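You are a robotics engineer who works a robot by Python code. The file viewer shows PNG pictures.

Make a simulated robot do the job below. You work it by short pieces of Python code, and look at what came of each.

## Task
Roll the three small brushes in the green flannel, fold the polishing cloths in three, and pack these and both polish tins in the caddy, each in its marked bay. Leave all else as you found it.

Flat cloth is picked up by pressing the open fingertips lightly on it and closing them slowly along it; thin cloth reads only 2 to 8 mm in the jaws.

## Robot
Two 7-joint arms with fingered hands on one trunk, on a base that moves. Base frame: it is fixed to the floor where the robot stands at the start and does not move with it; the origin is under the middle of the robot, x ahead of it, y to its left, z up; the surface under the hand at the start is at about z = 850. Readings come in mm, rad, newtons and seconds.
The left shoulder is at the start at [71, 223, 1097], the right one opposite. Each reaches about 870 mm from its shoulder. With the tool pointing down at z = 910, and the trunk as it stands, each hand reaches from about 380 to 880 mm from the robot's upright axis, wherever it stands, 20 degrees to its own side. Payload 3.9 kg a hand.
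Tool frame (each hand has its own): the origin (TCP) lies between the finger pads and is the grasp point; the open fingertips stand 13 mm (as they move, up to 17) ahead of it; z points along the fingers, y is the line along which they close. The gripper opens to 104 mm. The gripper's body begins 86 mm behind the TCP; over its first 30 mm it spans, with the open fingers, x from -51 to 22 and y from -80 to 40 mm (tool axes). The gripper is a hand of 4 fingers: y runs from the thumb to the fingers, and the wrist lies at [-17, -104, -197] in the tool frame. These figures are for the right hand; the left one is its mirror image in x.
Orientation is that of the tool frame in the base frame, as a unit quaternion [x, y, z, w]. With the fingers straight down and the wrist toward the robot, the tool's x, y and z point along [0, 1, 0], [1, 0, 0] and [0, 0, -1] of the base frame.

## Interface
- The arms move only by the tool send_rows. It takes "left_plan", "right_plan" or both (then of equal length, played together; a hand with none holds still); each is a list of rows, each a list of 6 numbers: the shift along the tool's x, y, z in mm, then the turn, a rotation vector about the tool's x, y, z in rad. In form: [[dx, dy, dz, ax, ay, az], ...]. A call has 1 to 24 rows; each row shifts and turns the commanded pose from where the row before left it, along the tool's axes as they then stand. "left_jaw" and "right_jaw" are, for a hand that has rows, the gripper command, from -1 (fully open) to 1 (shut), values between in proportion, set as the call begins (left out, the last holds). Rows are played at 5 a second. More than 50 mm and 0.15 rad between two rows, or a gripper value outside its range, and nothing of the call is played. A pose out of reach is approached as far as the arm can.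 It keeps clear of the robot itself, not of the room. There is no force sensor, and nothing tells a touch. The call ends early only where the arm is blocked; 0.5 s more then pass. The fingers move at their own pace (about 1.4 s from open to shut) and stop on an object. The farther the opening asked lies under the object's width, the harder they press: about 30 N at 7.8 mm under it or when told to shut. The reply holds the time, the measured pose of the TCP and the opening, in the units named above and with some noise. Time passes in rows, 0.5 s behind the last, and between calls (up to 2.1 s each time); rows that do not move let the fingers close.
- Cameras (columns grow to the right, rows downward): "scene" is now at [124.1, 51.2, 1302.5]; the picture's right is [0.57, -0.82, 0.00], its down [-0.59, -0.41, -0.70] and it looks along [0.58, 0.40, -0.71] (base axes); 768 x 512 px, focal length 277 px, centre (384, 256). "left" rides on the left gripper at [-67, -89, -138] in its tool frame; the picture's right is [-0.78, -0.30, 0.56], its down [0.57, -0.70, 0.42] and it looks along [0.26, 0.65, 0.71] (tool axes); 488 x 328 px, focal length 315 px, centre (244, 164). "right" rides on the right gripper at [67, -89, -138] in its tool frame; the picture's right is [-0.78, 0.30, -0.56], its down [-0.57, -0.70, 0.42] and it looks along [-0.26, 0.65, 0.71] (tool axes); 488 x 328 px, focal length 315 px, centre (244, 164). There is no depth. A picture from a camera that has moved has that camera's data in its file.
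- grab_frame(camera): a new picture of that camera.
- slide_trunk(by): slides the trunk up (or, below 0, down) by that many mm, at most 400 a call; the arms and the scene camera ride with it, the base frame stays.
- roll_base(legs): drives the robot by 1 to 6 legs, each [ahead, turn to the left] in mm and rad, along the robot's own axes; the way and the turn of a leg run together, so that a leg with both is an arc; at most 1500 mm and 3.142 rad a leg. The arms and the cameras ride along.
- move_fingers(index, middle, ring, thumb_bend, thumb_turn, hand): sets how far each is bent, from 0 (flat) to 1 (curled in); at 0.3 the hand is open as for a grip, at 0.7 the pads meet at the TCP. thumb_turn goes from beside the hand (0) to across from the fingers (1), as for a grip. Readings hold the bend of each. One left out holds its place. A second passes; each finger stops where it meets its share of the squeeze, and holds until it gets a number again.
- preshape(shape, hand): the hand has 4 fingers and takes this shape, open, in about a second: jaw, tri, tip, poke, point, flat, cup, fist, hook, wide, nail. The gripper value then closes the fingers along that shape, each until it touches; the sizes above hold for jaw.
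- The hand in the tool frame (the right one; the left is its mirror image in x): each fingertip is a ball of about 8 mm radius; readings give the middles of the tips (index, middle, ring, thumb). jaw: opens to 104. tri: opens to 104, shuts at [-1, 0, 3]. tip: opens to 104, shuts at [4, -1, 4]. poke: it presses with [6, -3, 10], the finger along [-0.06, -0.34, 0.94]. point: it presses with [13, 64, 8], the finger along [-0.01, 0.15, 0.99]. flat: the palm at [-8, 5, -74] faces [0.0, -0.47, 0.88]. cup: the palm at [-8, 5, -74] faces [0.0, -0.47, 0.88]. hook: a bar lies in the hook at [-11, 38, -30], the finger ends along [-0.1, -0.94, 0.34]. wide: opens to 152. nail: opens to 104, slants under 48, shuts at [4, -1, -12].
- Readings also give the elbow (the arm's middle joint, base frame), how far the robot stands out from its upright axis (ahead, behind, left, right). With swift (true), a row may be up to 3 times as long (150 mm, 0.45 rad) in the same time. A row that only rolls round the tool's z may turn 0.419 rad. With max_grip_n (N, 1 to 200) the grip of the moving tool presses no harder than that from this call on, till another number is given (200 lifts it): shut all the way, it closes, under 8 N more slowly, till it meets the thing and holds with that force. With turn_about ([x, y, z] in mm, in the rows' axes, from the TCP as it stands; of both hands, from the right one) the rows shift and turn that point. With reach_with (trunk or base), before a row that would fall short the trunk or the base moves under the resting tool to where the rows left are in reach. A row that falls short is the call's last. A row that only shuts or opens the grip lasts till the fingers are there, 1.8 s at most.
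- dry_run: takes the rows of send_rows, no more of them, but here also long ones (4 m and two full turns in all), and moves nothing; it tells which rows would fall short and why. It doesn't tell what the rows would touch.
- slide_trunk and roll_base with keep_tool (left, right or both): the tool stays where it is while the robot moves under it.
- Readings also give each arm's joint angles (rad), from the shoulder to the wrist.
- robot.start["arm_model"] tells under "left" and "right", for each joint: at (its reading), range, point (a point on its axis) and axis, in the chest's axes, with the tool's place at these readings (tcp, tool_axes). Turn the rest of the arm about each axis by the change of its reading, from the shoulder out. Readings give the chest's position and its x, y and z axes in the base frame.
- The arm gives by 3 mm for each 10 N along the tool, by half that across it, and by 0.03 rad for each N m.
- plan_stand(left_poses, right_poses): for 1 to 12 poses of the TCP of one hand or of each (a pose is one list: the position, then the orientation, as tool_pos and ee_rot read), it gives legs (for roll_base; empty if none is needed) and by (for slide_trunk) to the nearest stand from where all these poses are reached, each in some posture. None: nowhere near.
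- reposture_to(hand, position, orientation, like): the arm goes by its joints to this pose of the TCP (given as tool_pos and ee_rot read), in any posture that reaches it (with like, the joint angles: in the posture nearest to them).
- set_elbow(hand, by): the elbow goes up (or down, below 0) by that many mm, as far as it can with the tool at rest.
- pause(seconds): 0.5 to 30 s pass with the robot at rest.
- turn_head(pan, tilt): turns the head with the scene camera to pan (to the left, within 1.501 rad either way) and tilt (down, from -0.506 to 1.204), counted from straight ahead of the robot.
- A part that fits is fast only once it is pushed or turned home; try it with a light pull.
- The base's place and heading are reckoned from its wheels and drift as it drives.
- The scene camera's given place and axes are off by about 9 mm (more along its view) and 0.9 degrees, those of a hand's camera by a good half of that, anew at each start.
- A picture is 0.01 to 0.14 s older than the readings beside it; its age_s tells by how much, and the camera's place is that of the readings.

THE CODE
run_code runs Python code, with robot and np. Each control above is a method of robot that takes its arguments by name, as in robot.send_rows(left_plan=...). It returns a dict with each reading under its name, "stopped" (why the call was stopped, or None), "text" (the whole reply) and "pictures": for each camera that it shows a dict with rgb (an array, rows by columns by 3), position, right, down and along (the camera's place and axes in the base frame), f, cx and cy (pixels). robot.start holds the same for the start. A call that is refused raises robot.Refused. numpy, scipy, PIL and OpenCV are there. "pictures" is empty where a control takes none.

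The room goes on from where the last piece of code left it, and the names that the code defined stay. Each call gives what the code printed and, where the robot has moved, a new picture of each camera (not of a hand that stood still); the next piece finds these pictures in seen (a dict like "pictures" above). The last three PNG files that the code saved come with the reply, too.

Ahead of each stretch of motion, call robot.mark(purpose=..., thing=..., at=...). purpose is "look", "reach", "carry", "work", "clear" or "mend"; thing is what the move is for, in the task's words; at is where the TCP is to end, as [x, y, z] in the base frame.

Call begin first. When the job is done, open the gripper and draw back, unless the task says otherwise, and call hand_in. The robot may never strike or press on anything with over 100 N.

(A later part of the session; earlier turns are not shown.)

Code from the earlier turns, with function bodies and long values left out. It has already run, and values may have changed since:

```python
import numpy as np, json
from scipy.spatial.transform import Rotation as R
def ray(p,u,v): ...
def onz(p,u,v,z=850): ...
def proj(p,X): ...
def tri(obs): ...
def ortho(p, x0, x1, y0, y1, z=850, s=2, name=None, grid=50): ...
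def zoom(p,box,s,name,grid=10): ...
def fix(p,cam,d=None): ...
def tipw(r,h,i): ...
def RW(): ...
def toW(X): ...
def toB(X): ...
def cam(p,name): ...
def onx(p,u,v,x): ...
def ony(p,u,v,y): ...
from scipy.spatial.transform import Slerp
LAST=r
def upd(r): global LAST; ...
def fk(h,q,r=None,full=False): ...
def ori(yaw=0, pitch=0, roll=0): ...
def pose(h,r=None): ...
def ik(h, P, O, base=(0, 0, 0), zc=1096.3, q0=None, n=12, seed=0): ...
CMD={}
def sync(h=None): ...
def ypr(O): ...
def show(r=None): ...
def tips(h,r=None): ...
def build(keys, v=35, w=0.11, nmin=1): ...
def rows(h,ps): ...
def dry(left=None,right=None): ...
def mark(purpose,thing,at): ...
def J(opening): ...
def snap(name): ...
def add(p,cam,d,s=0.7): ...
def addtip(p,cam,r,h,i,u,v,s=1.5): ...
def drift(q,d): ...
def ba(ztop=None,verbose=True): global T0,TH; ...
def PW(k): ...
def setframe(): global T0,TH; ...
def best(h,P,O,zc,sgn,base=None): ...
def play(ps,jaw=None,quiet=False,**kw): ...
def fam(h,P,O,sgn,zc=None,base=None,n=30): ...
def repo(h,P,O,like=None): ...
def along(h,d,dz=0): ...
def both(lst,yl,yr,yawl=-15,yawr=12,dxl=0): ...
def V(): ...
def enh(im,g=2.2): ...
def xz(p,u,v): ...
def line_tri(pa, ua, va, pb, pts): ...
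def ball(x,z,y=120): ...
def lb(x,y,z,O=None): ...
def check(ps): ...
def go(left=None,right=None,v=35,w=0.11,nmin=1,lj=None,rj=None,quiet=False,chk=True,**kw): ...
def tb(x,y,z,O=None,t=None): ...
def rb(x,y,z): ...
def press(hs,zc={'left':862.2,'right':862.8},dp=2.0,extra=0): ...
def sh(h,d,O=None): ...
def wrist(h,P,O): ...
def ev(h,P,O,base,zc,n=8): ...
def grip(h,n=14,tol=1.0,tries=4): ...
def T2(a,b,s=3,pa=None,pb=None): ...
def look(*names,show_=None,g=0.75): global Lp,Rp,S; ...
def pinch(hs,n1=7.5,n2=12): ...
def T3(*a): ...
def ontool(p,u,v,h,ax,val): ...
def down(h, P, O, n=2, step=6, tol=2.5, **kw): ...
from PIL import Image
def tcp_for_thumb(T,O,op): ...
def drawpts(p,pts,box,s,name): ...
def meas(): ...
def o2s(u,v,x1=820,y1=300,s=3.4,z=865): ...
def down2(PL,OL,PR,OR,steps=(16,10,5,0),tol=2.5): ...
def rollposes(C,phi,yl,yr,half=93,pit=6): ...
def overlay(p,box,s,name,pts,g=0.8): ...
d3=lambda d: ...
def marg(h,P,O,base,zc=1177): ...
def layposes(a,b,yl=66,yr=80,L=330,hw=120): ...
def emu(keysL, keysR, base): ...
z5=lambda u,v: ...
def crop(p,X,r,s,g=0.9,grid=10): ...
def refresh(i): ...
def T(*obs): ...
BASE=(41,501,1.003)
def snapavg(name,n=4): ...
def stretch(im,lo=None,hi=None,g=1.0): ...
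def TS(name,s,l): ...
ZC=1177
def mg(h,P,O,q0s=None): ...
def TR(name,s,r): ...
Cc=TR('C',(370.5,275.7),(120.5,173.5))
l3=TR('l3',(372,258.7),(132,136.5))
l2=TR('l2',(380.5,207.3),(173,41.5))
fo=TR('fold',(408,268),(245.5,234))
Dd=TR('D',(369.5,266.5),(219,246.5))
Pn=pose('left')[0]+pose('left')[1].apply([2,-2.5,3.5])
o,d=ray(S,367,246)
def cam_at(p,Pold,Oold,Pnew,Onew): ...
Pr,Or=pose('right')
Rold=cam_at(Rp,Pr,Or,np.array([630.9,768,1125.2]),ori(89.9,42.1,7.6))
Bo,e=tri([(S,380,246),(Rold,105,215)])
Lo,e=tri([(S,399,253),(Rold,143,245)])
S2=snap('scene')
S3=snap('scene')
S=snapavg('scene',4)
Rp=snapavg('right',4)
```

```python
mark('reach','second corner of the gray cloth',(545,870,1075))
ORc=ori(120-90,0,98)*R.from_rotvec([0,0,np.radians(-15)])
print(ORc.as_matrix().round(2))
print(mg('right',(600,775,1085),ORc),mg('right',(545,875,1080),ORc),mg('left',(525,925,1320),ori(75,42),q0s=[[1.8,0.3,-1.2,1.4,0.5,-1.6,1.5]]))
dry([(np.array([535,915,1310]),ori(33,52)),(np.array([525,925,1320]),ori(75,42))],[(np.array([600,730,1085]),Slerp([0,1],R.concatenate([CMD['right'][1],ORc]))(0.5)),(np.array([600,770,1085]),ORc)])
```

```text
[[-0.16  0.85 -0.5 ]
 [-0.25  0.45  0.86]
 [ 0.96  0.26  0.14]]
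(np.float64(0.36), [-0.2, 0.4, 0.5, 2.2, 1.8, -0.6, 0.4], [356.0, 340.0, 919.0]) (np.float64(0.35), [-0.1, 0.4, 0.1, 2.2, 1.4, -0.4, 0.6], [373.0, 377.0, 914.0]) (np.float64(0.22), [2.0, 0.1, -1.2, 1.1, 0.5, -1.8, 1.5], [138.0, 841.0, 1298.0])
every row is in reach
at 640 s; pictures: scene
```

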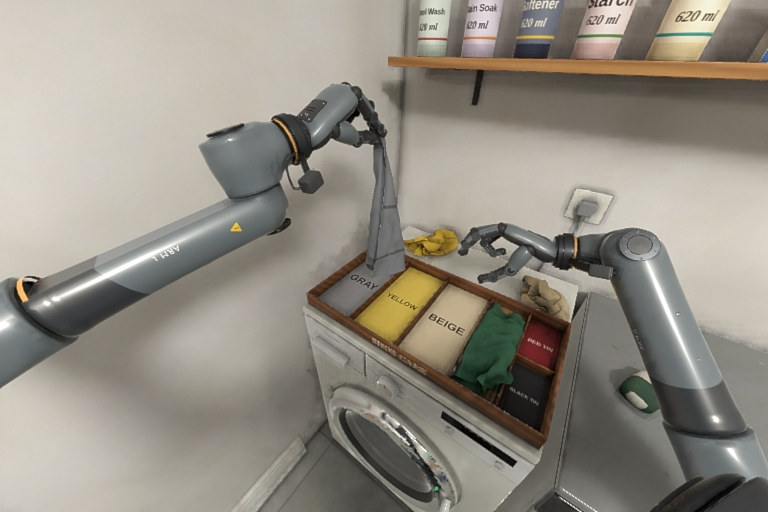

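```python
for pr in (15,30,45):
    Ot=ori(30,0,98)*R.from_rotvec([0,0,np.radians(-pr)])
    d=robot.dry_run(right_plan=rows('right',[(np.array([600,770,1085.]),Ot),(np.array([545,875,1080.]),Ot)]))
    print(pr,d['text'][:600]); print(mg('right',(545,875,1080),Ot))
print([k for k in d])
```

```text
15 every row is in reach
right fingertips at the last pose, as now bent (base frame): [[195.0, 1036.0, 1098.0], [195.0, 1041.0, 1077.0], [218.0, 984.0, 1042.0], [156.0, 992.0, 1071.0]]
(np.float64(0.35), [-0.1, 0.4, 0.1, 2.2, 1.4, -0.4, 0.6], [373.0, 377.0, 914.0])
30 every row is in reach
right fingertips at the last pose, as now bent (base frame): [[192.0, 1031.0, 1104.0], [196.0, 1040.0, 1086.0], [223.0, 990.0, 1043.0], [157.0, 996.0, 1063.0]]
(np.float64(0.45), [-0.0, 0.2, 0.3, 2.1, 1.8, -0.6, -0.0], [340.0, 419.0, 897.0])
45 every row is in reach
right fingertips at the last pose, as now bent (base frame): [[188.0, 1025.0, 1109.0], [195.0, 1038.0, 1094.0], [228.0, 995.0, 1046.0], [160.0, 1000.0, 1057.0]]
(np.float64(0.51), [0.1, 0.1, 0.4, 1.9, 2.0, -0.8, -0.5], [327.0, 455.0, 893.0])
['stopped', 'text', 'every row is in reach', 'right fingertips at the last pose, as now bent (base frame)', 'pictures']
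at 640 s; pictures: scene
```

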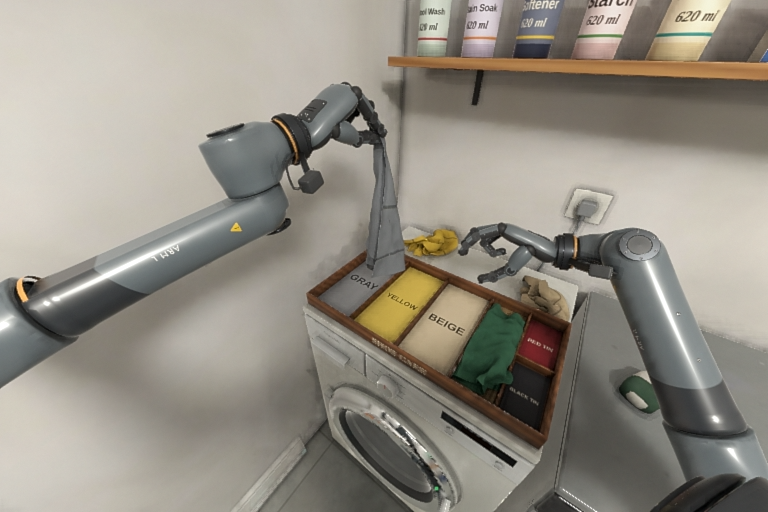

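```python
ORc=ori(30,0,98)*R.from_rotvec([0,0,np.radians(-22)])
slr=Slerp([0,1],R.concatenate([CMD['right'][1],ORc]))
go(left=[(np.array([535,912,1310]),ori(42,50))],right=[(np.array([603,735,1085]),slr(0.6))],w=0.07,rj=J(55))
e=toW(LAST['right_elbow']); print(e)
if e[2]>945 or e[0]<350:
    go(left=[(np.array([525,925,1320]),ori(75,42))],right=[(np.array([600,765,1088]),ORc)],w=0.07)
```

```text
left [ 534.8  911.3 1310.4] ypr [41.8 50.2  0. ] err [-0.2 -0.7  0.4] open 0.1 tri bend [0.7, 0.72, 1.0, 0.7, 1.0] 
    q [ 1.74  0.46 -1.2   1.66  0.28 -1.31  1.47] elb [  63.  932. 1261.]
right [ 603.4  735.6 1084.4] ypr [107.1  68.8  54.8] err [ 0.4  0.6 -0.6] open 54.2 tri bend [0.48, 0.49, 0.95, 0.5, 1.0] 
    q [-0.17  0.52  0.62  2.09  1.96 -0.96  0.02] elb [388. 330. 937.]
t 643.5 base [ 41. 501.] 1.003 chest z 1178.2
[388.21059064 330.16585157 936.7       ]
at 644 s; pictures: scene, right, left
```

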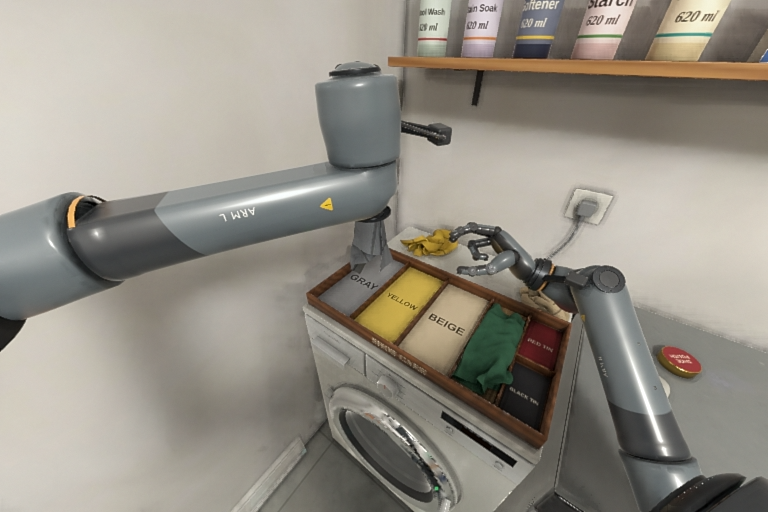

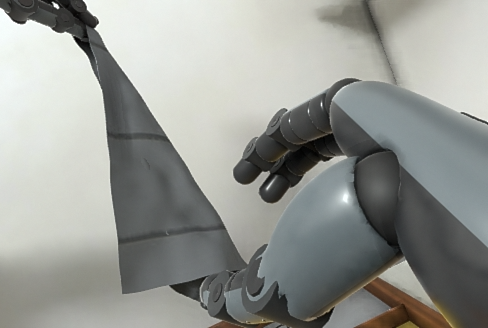

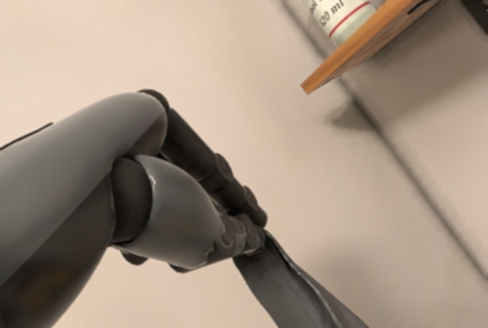

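```python
upd(robot.set_elbow(hand='right',by=55)); print(toW(LAST['right_elbow']).round())
go(left=[(np.array([525,925,1320]),ori(75,42))],right=[(np.array([600,765,1088]),ORc)],w=0.07)
```

```text
[419. 271. 989.]
left [ 525.7  922.8 1320.8] ypr [74.9 42.   0. ] err [ 0.7 -2.2  0.8] open 0.1 tri bend [0.7, 0.73, 1.0, 0.7, 1.0] 
    q [ 1.97  0.11 -1.21  1.14  0.47 -1.79  1.51] elb [ 141.  840. 1291.]
right [ 601.6  766.9 1088.2] ypr [139.4 110.8  66.7] err [1.6 1.9 0.2] open 54.2 tri bend [0.48, 0.49, 0.95, 0.5, 1.0] 
    q [-0.28  0.64  0.43  2.08  2.35 -0.51 -0.05] elb [390. 295. 954.]
t 647.0 base [ 41. 501.] 1.003 chest z 1176.9
at 647 s; pictures: scene, right, left
```

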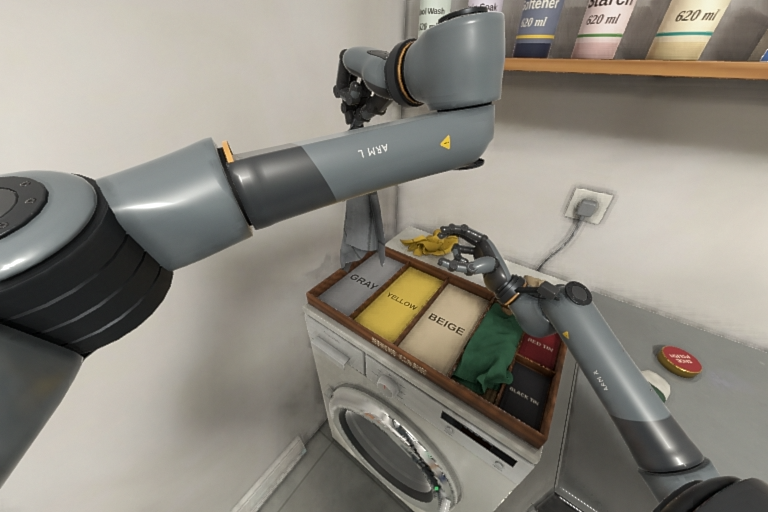

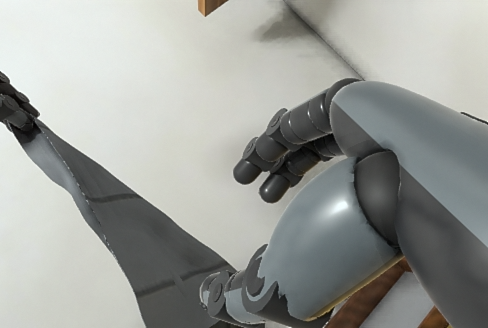

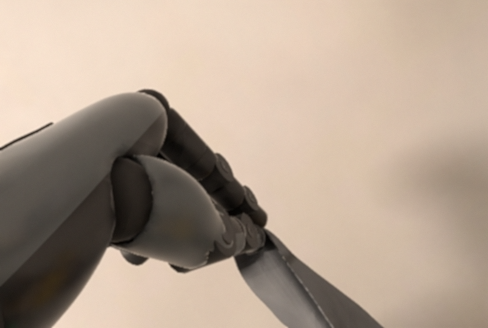

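```python
S=snapavg('scene',3); Rp=snapavg('right',3)
Image.fromarray(stretch(zoom(S,(330,200,470,300),8,None,grid=5),30,170)).save('a.png')
Image.fromarray(stretch(zoom(Rp,(0,0,488,328),3,None,grid=10),10,200)).save('b.png')
```

```text
at 647 s; pictures: a.png, b.png
```

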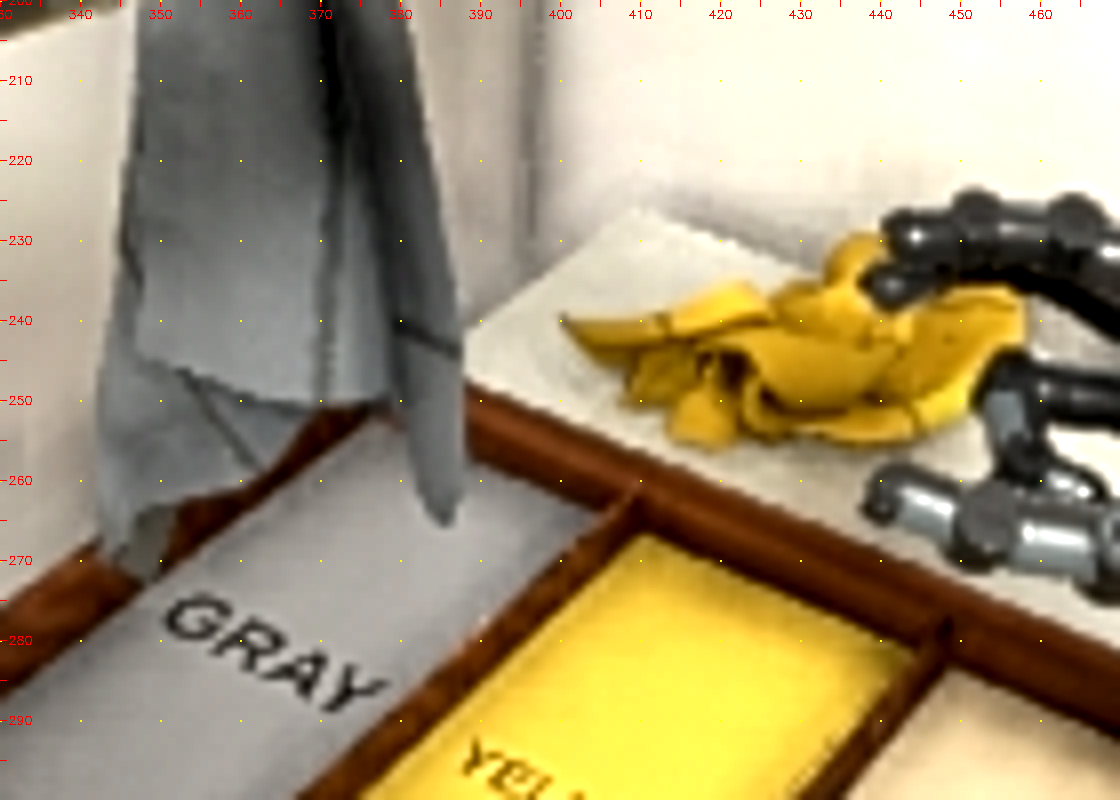

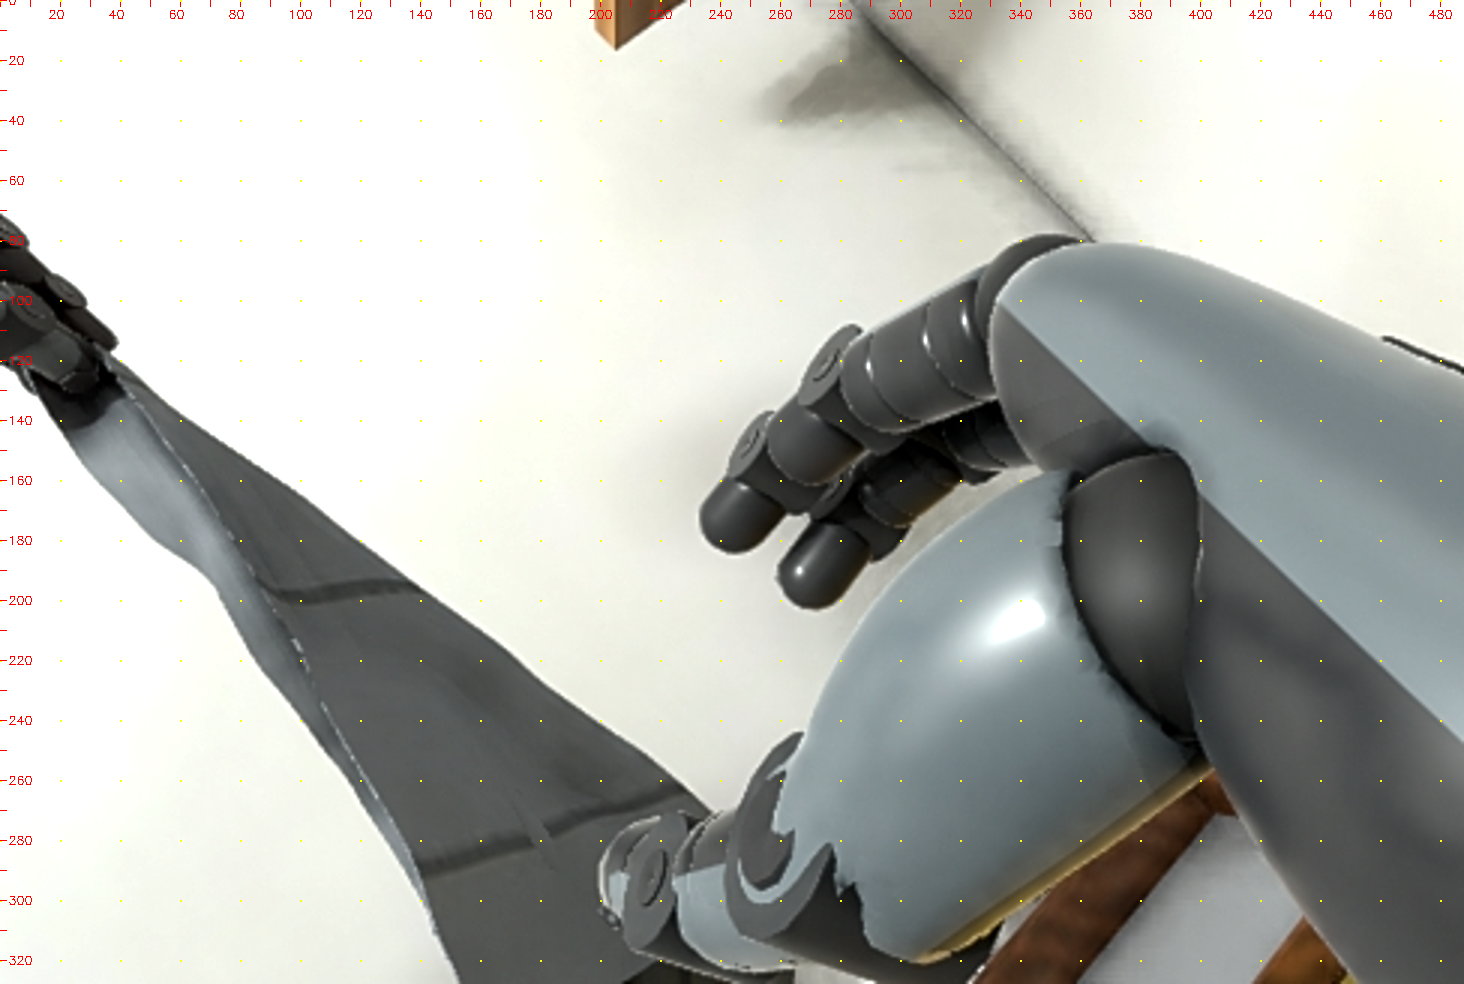

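```python
S=snapavg('scene',3); Rp=snapavg('right',3)
Image.fromarray(stretch(zoom(S,(335,195,405,280),12,None,grid=5),30,170)).save('a.png')
Image.fromarray(stretch(zoom(Rp,(60,170,260,328),6,None,grid=10),10,150)).save('b.png')
```

```text
at 647 s; pictures: a.png, b.png
```

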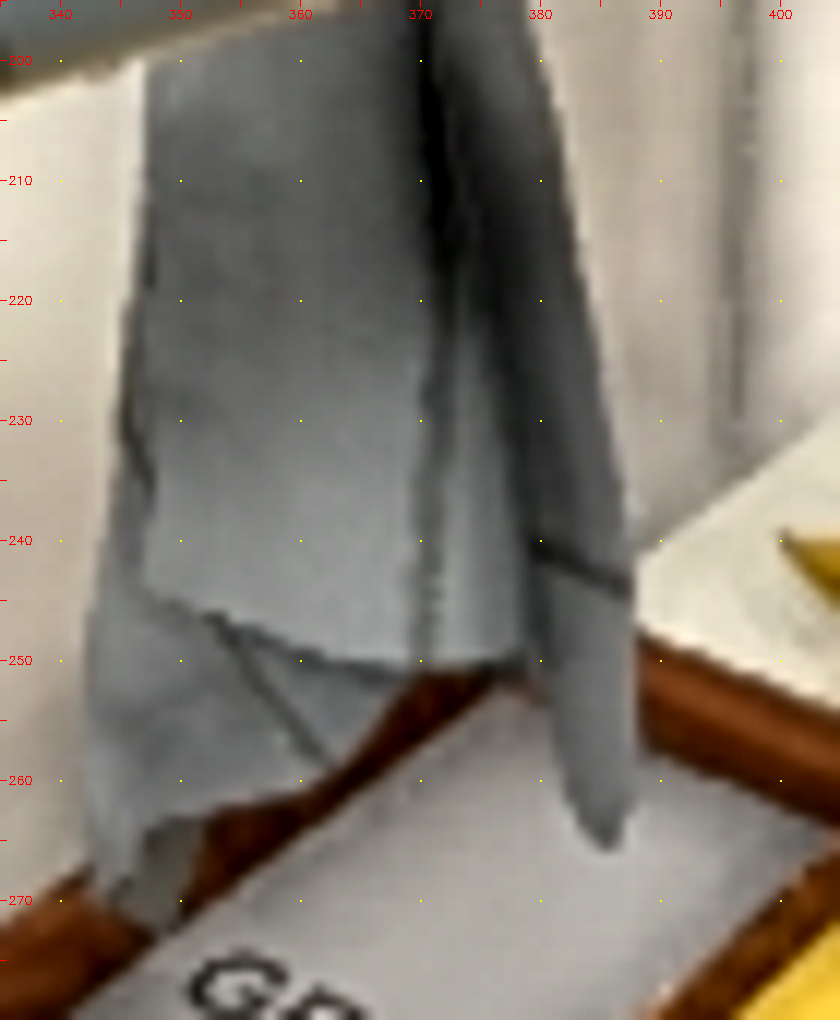

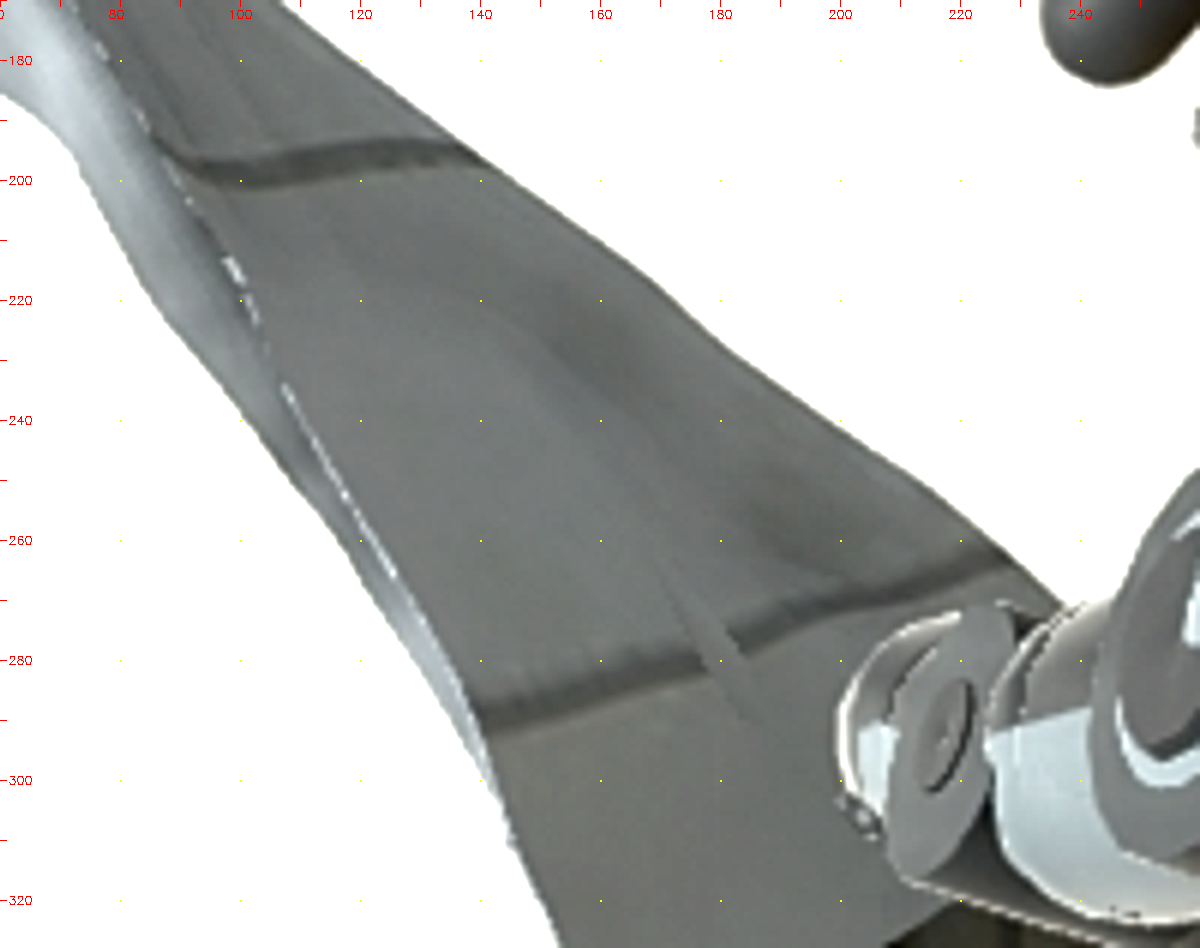

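```python
l3=TR('l3',(387.7,244.2),(140.5,290))
Pr,Or=pose('right')
o,d=ray(S,385.7,266)
for t in np.arange(540,600,8):
    X=o+d*t; print(X.round(),round(np.linalg.norm(X-l3)),proj(Rp,X).round())
for u,v in ((160,284),(180,278),(200,270),(227,262)):
    X,e=line_tri(Rp,u,v,S,[(387.7,244.2),(379,240),(372,236)]); print(X,e,np.linalg.norm(X-l3).round())
```

```text
l3 [ 521.1  851.5 1104.1] [[0.0, -0.0], [0.0, 0.1]]
[ 499.  840. 1069.] 43 [144. 355.]
[ 504.  843. 1064.] 44 [156. 353.]
[ 509.  847. 1060.] 46 [167. 350.]
[ 515.  851. 1055.] 50 [177. 348.]
[ 520.  854. 1050.] 54 [187. 346.]
[ 525.  858. 1045.] 60 [197. 344.]
[ 530.  861. 1040.] 65 [207. 342.]
[ 535.  865. 1035.] 72 [216. 340.]
[ 530.8  869.9 1097.2] 0.01 22.0
[ 542.8  889.8 1088.8] 0.01 47.0
[ 557.9  918.3 1080. ] 0.01 80.0
[ 582.1  935.8 1065.4] 1.46 111.0
at 647 s; pictures: none, as the robot has not moved
```

```python
Cc=np.array([505,844,1063.]); eh=(l3-Cc)/np.linalg.norm(l3-Cc); es=np.array([22,38,-15.]); es/=np.linalg.norm(es)
nn=-np.cross(eh,es); nn/=np.linalg.norm(nn); dg=(eh+es)/np.linalg.norm(eh+es); G=Cc+20*dg; print(nn,dg,G)
def hs(hd,e,pr): return ori(hd-90,0,90+e)*R.from_rotvec([0,0,np.radians(-pr)])
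for hd in (70,80,90,100):
    for e,pr in ((0,0),(0,15),(20,0),(20,15),(-20,10)):
        Ot=hs(hd,e,pr)
        d=robot.dry_run(right_plan=rows('right',[(G-Ot.apply([0,0,60]),Ot),(G,Ot)]))
        print(hd,e,pr,'ang',round(np.degrees(np.arccos(Ot.apply([0,1,0])@nn))),d['text'].split('\n')[0][:110],mg('right',G,Ot))
```

```text
[ 0.8057695  -0.55159695 -0.21558368] [0.58662549 0.69342689 0.41836548] [ 516.73250984  857.86853783 1071.36730968]
70 0 0 ang 19 right hand would fall short: row 1, 2 (row 1: joint 4, 5 at its end (1 is at the shoulder); short by 40.0 mm a (np.float64(0.05), [0.1, 0.8, -0.4, 2.5, 2.6, 1.4, -0.5], [464.0, 388.0, 969.0])
70 0 15 ang 31 right hand would fall short: row 1, 2 (row 1: the arm would meet the robot's body; short by 19.0 mm and 0.14 r (np.float64(0.07), [0.0, 0.7, -0.4, 2.4, 2.3, 1.3, -0.6], [446.0, 373.0, 958.0])
70 20 0 ang 19 every row is in reach (np.float64(0.18), [-0.2, 0.2, -0.3, 2.3, 1.9, 0.8, -0.3], [286.0, 394.0, 891.0])
70 20 15 ang 28 every row is in reach (np.float64(0.26), [-0.2, -0.1, -0.3, 2.3, 1.4, 0.5, -0.2], [220.0, 419.0, 891.0])
70 -20 10 ang 28 every row is in reach (np.float64(0.03), [0.2, 0.7, -0.2, 2.5, 2.8, 1.5, -1.0], [466.0, 406.0, 967.0])
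80 0 0 ang 27 right hand would fall short: row 1, 2 (row 1: joint 4, 5 at its end (1 is at the shoulder); short by 30.0 mm a (np.float64(0.04), [0.1, 1.0, -0.3, 2.5, 2.7, 1.2, -0.4], [491.0, 353.0, 1013.0])
80 0 15 ang 37 right hand would fall short: row 1 (row 1: joint 4, 5 at its end (1 is at the shoulder); short by 14.0 mm and  (np.float64(0.05), [-0.0, 0.9, -0.3, 2.5, 2.5, 1.1, -0.5], [472.0, 342.0, 996.0])
80 20 0 ang 27 every row is in reach (np.float64(0.15), [-0.2, 0.4, -0.2, 2.4, 2.1, 0.7, -0.2], [333.0, 361.0, 905.0])
80 20 15 ang 33 right hand would fall short: row 1, 2 (row 1: the arm would meet the robot's body; short by 17.0 mm and 0.105  (np.float64(0.22), [-0.3, -0.0, -0.2, 2.3, 1.5, 0.3, -0.2], [227.0, 404.0, 891.0])
80 -20 10 ang 35 right hand would fall short: row 1 (row 1: joint 4 at its end (1 is at the shoulder); short by 18.0 mm and 0.1 None
90 0 0 ang 36 right hand would fall short: row 1, 2 (row 1: joint 4, 5 at its end (1 is at the shoulder); short by 16.0 mm a None
90 0 15 ang 44 every row is in reach (np.float64(0.07), [-0.1, 1.1, -0.2, 2.4, 2.6, 0.9, -0.4], [486.0, 317.0, 1032.0])
90 20 0 ang 36 every row is in reach (np.float64(0.15), [-0.2, 0.5, -0.2, 2.4, 2.3, 0.6, -0.1], [373.0, 335.0, 928.0])
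90 20 15 ang 39 every row is in reach (np.float64(0.21), [-0.3, 0.1, -0.1, 2.3, 1.8, 0.1, -0.2], [251.0, 387.0, 891.0])
90 -20 10 ang 43 right hand would fall short: row 1 (row 1: joint 4 at its end (1 is at the shoulder); short by 6.0 mm and 0.05 None
100 0 0 ang 46 every row is in reach None
100 0 15 ang 52 every row is in reach (np.float64(0.11), [-0.1, 1.2, -0.2, 2.4, 2.6, 0.7, -0.2], [498.0, 302.0, 1069.0])
100 20 0 ang 46 every row is in reach (np.float64(0.18), [-0.2, 0.7, -0.1, 2.3, 2.4, 0.4, -0.0], [405.0, 316.0, 953.0])
100 20 15 ang 47 every row is in reach (np.float64(0.25), [-0.3, 0.2, 0.0, 2.3, 2.1, 0.0, -0.3], [296.0, 364.0, 898.0])
100 -20 10 ang 52 every row is in reach None
at 647 s; pictures: scene
```

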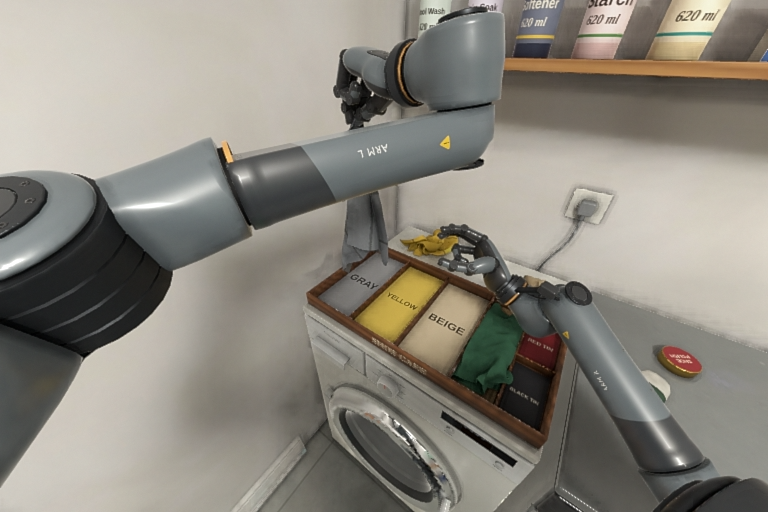

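```python
PLn=np.array([540,1000,1320.]); OLn=ori(86,42)
Rz=R.from_rotvec([0,0,np.radians(11)]); Pl=pose('left')[0]
Gn=PLn+Rz.apply(G-Pl); nn2=Rz.apply(nn); print(Gn)
for hd,e,pr in ((85,10,0),(90,10,5),(95,10,5),(100,10,5)):
    Ot=hs(hd,e,pr)
    d=robot.dry_run(left_plan=rows('left',[(PLn,OLn),(PLn,OLn)]),right_plan=rows('right',[(Gn-Ot.apply([0,0,60]),Ot),(Gn,Ot)]))
    print(hd,e,pr,'ang',round(np.degrees(np.arccos(Ot.apply([0,1,0])@nn2))),d['text'].split('\n')[0][:140],mg('right',Gn,Ot),mg('right',Gn-Ot.apply([0,0,60]),Ot))
print(mg('left',PLn,OLn))
```

```text
[ 543.5418332   934.52513797 1070.56730968]
85 10 0 ang 22 left hand would fall short: row 1, 2 (row 1: the arm would meet the robot's body; short by 25.0 mm and 0.052 rad; the last pose is in reach  (np.float64(0.32), [0.2, 0.8, -0.4, 2.2, 2.5, 0.9, -0.2], [475.0, 410.0, 975.0]) (np.float64(0.18), [-0.0, 0.8, -0.2, 2.3, 2.5, 0.9, -0.2], [451.0, 348.0, 972.0])
90 10 5 ang 28 left hand would fall short: row 1, 2 (row 1: the arm would meet the robot's body; short by 25.0 mm and 0.07 rad; the last pose is in reach w (np.float64(0.35), [0.2, 0.8, -0.3, 2.2, 2.5, 0.8, -0.2], [478.0, 398.0, 981.0]) (np.float64(0.21), [-0.1, 0.9, -0.2, 2.3, 2.5, 0.7, -0.2], [455.0, 336.0, 981.0])
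95 10 5 ang 32 left hand would fall short: row 1, 2 (row 1: the arm would meet the robot's body; short by 25.0 mm and 0.07 rad; the last pose is in reach w (np.float64(0.33), [0.2, 0.9, -0.3, 2.2, 2.5, 0.7, -0.1], [491.0, 388.0, 999.0]) (np.float64(0.24), [-0.1, 0.9, -0.2, 2.3, 2.5, 0.6, -0.1], [470.0, 328.0, 1002.0])
100 10 5 ang 37 left hand would fall short: row 1, 2 (row 1: the arm would meet the robot's body; short by 24.0 mm and 0.07 rad; the last pose is in reach w (np.float64(0.32), [0.2, 1.0, -0.4, 2.1, 2.5, 0.6, -0.0], [504.0, 381.0, 1019.0]) (np.float64(0.27), [-0.1, 1.0, -0.2, 2.2, 2.5, 0.5, -0.0], [477.0, 322.0, 1014.0])
(np.float64(0.22), [2.1, -0.2, -1.4, 0.4, 0.6, -1.6, 1.4], [179.0, 765.0, 1278.0])
at 647 s; pictures: scene
```

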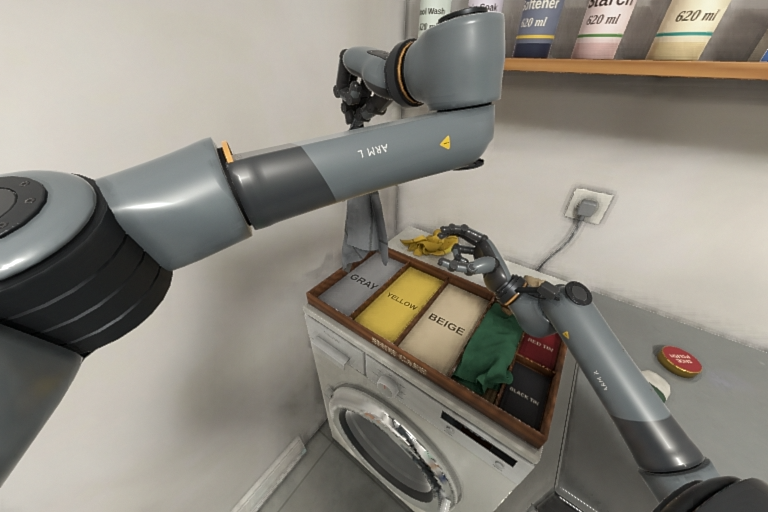

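```python
def jpts(h,q):
    p,A_,pts,ax=fk(h,np.array(q,float),full=True); Rb=R.from_rotvec([0,0,BASE[2]])
    return (Rb.apply(pts)+[BASE[0],BASE[1],ZC]).round(),Rb.apply(ax).round(2)
print(jpts('right',LAST['right_joint angles']))
PLn=np.array([528,1000,1322.]); OLn=CMD['left'][1]
Gn=G+PLn-CMD['left'][0]
for hd,e,pr in ((82,10,0),(88,10,0)):
    Ot=hs(hd,e,pr)
    d=robot.dry_run(left_plan=rows('left',[(PLn,OLn),(PLn,OLn)]),right_plan=rows('right',[(Gn-Ot.apply([0,0,60]),Ot),(Gn,Ot)]))
    m=mg('right',Gn,Ot)
    print(hd,e,pr,'ang',round(np.degrees(np.arccos(Ot.apply([0,1,0])@nn))),d['text'].split('\n')[0][:140],m); print(jpts('right',m[1])[0][3:])
```

```text
(array([[ 208.,  477., 1177.],
       [ 263.,  435., 1178.],
       [ 294.,  388., 1111.],
       [ 390.,  296.,  956.],
       [ 472.,  371.,  977.],
       [ 615.,  562., 1007.],
       [ 620.,  613., 1025.]]), array([[ 0.81, -0.51,  0.3 ],
       [-0.59, -0.77,  0.27],
       [ 0.35, -0.54, -0.77],
       [ 0.42, -0.64,  0.64],
       [ 0.56,  0.74,  0.37],
       [ 0.21,  0.31, -0.93],
       [ 0.1 ,  0.94,  0.33]]))
82 10 0 ang 29 every row is in reach (np.float64(0.29), [0.2, 0.7, -0.4, 2.2, 2.5, 1.0, -0.3], [459.0, 421.0, 959.0])
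[[ 459.  418.  959.]
 [ 455.  528.  982.]
 [ 393.  758. 1013.]
 [ 431.  797. 1019.]]
88 10 0 ang 34 every row is in reach (np.float64(0.29), [0.2, 0.8, -0.4, 2.2, 2.6, 0.9, -0.2], [477.0, 405.0, 978.0])
[[ 476.  404.  978.]
 [ 473.  516.  995.]
 [ 407.  746. 1011.]
 [ 441.  789. 1015.]]
at 647 s; pictures: scene
```

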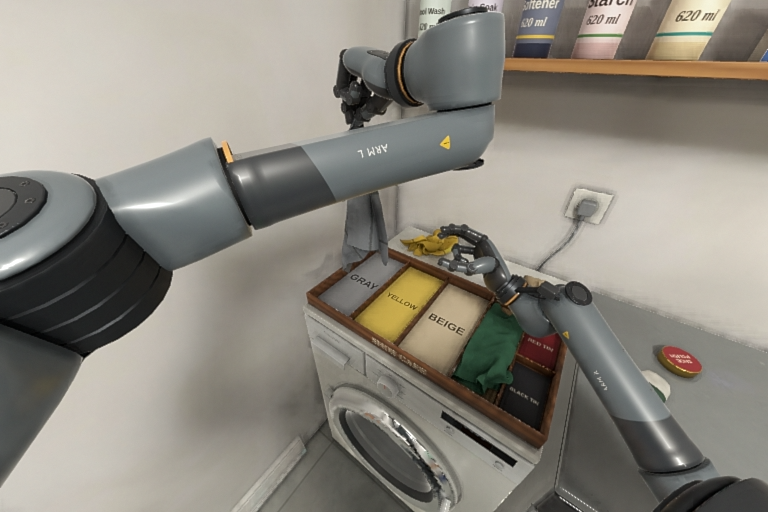

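```python
ORc=hs(86,10,0)
mark('reach','second corner of the gray cloth',Gn)
go(left=[(PLn,OLn)],right=[(Gn-ORc.apply([0,0,62]),ORc)],v=14,w=0.07,rj=J(55))
```

```text
left [ 528.2  999.2 1322.9] ypr [75.  42.1  0.1] err [ 0.2 -0.8  0.9] open 0.1 tri bend [0.7, 0.73, 1.0, 0.7, 1.0] 
    q [ 1.94  0.17 -1.25  1.04  0.47 -1.62  1.46] elb [ 131.  860. 1290.]
right [ 516.1  871.5 1062.7] ypr [176.1 179.9  80.1] err [ 0.6 -0.5  0.1] open 54.3 tri bend [0.48, 0.49, 0.95, 0.5, 1.0] 
    q [-0.08  0.7  -0.22  2.38  2.49  0.83 -0.33] elb [425. 341. 952.]
t 650.1 base [ 41. 501.] 1.003 chest z 1177.2
at 650 s; pictures: scene, right, left
```

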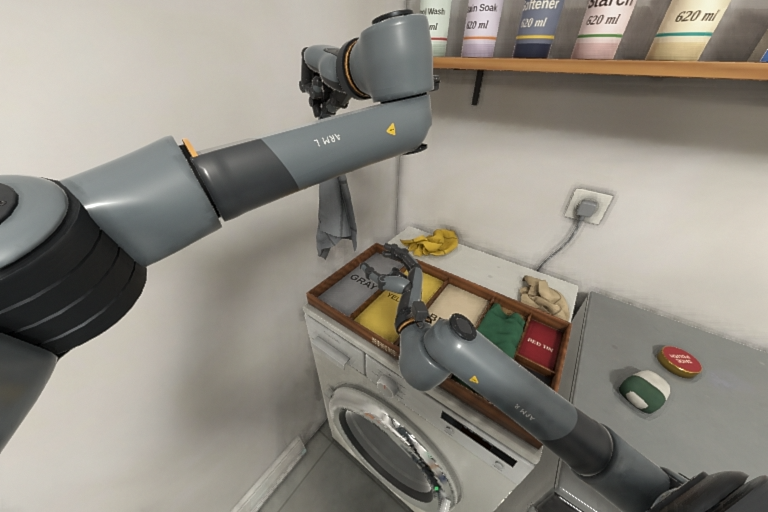

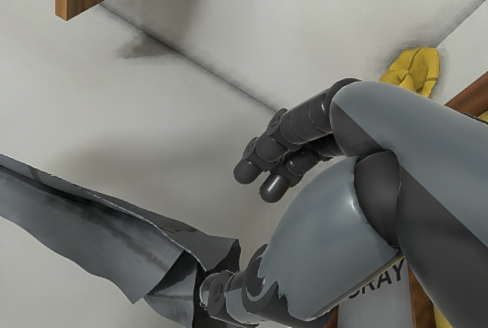

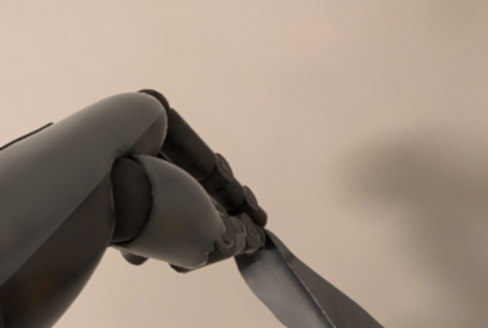

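```python
S=snapavg('scene',3); Rp=snapavg('right',3)
Image.fromarray(stretch(zoom(S,(300,180,440,300),8,None,grid=5),30,170)).save('a.png')
Image.fromarray(stretch(zoom(Rp,(0,0,488,328),3,None,grid=10),10,200)).save('b.png')
```

```text
at 652 s; pictures: a.png, b.png
```

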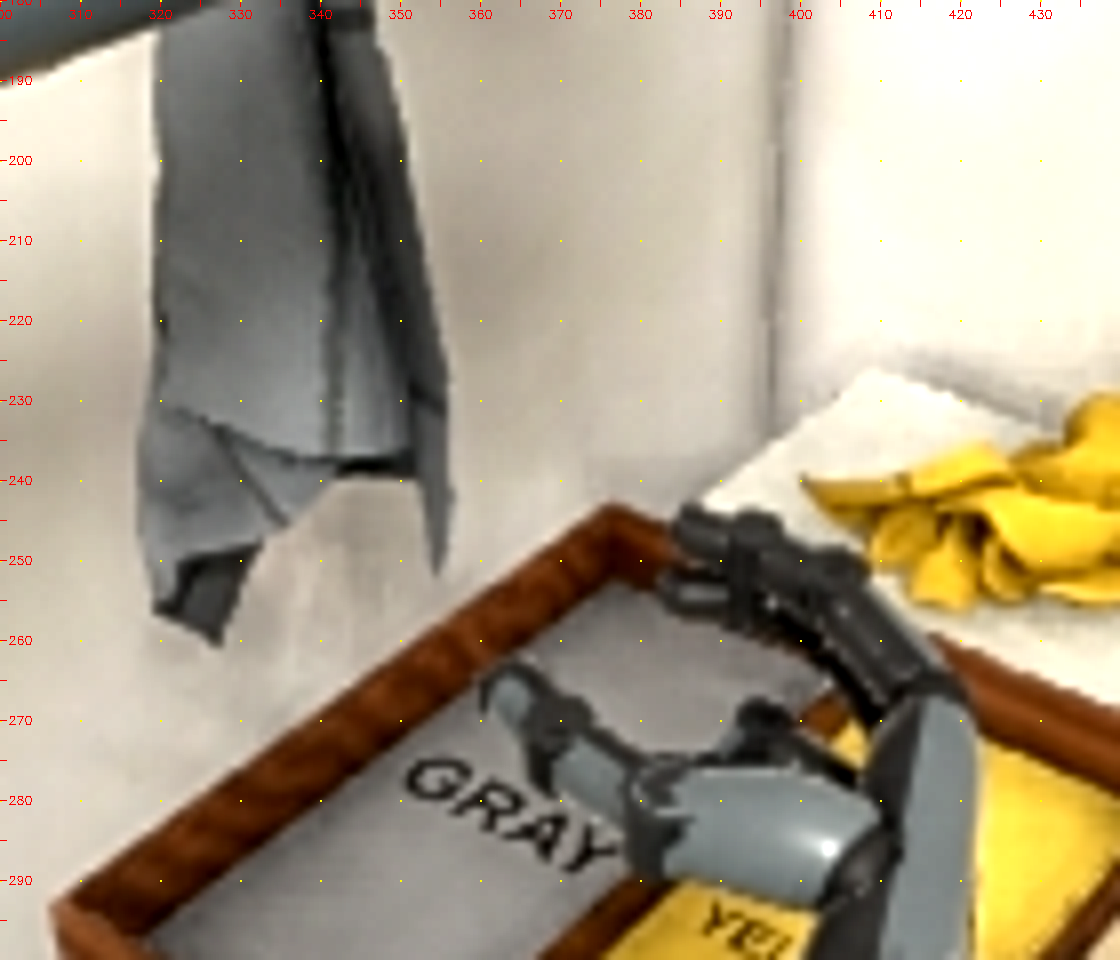

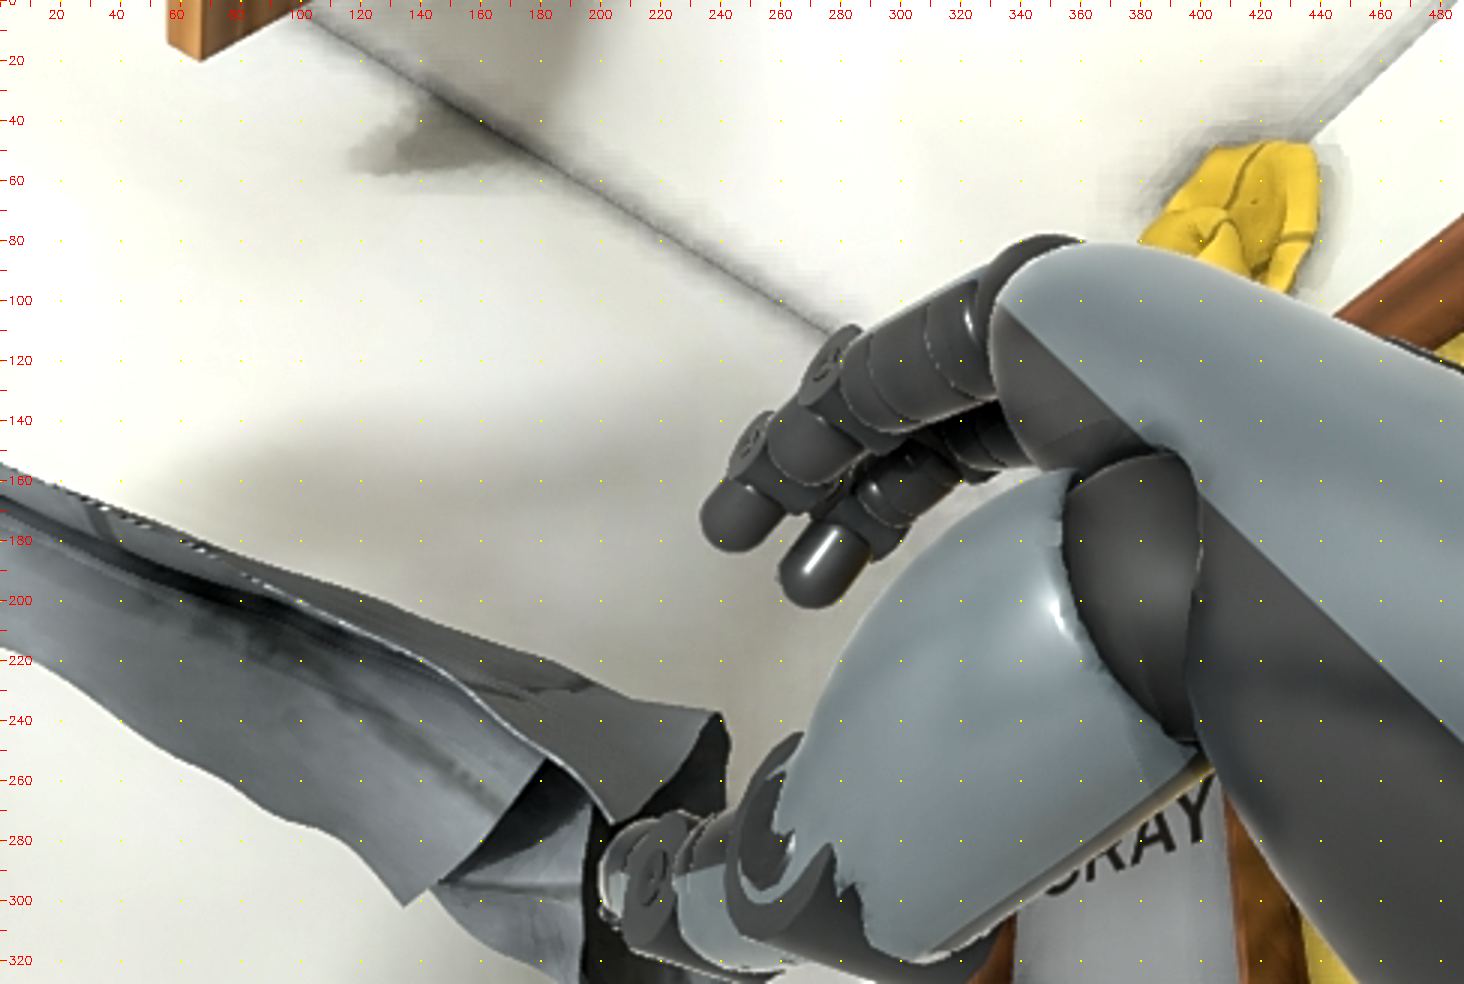

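```python
Cc=TR('C',(354.7,252.5),(204.5,275))
l3=TR('l3',(355.7,230.7),(157,231))
Bb=TR('B',(319.5,229.5),(134,302))
Pn=pose('left')[0]+pose('left')[1].apply([2,-2.5,3.5]); print('pinch-B',np.linalg.norm(Bb-Pn),'pinch-C',np.linalg.norm(Cc-Pn))
Pr,Or=pose('right'); print(Or.inv().apply(Cc-Pr).round(1),Or.inv().apply(l3-Pr).round(1),Or.inv().apply(es).round(2))
eh=(l3-Cc)/np.linalg.norm(l3-Cc); G=Cc+14*eh+15*es; PR2=G-ORc.apply([-2,-2.5,3.5]); print(G,PR2)
go(right=[(PR2,ORc)],v=12)
S=snapavg('scene',2); Rp=snapavg('right',2)
Image.fromarray(stretch(zoom(S,(310,200,400,290),10,None,grid=5),30,170)).save('a.png')
Image.fromarray(stretch(zoom(Rp,(90,130,330,328),5,None,grid=10),10,200)).save('b.png')
```

```text
C [ 505.   924.3 1063.4] [[0.0, -0.0], [0.0, 0.2]]
l3 [ 523.3  935.2 1103.7] [[-0.2, 0.2], [-0.1, -0.9]]
B [ 498.6 1018.  1090.3] [[0.1, -0.2], [0.1, 0.7]]
pinch-B 230.73504694494218 pinch-C 267.18363524461813
[ -8.2 -14.6  51.3] [29.4  3.  70.2] [-0.46  0.42  0.78]
[ 517.72755713  939.92900023 1070.88315691] [ 519.95680258  935.96972785 1072.2450038 ]
left [ 528.3  999.1 1322.8] ypr [75.  42.1  0.1] err [ 0.3 -0.9  0.8] open 0.1 tri bend [0.7, 0.73, 1.0, 0.7, 1.0] 
    q [ 1.94  0.17 -1.25  1.05  0.47 -1.62  1.46] elb [ 131.  860. 1290.]
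right [ 519.2  936.5 1071.8] ypr [176.1 179.8  80.1] err [-0.8  0.5 -0.4] open 54.3 tri bend [0.48, 0.49, 0.95, 0.5, 1.0] 
    q [ 0.14  0.61 -0.3   2.21  2.52  0.86 -0.39] elb [440. 412. 944.]
t 654.1 base [ 41. 501.] 1.003 chest z 1177.2
at 654 s; pictures: scene, right, a.png, b.png
```

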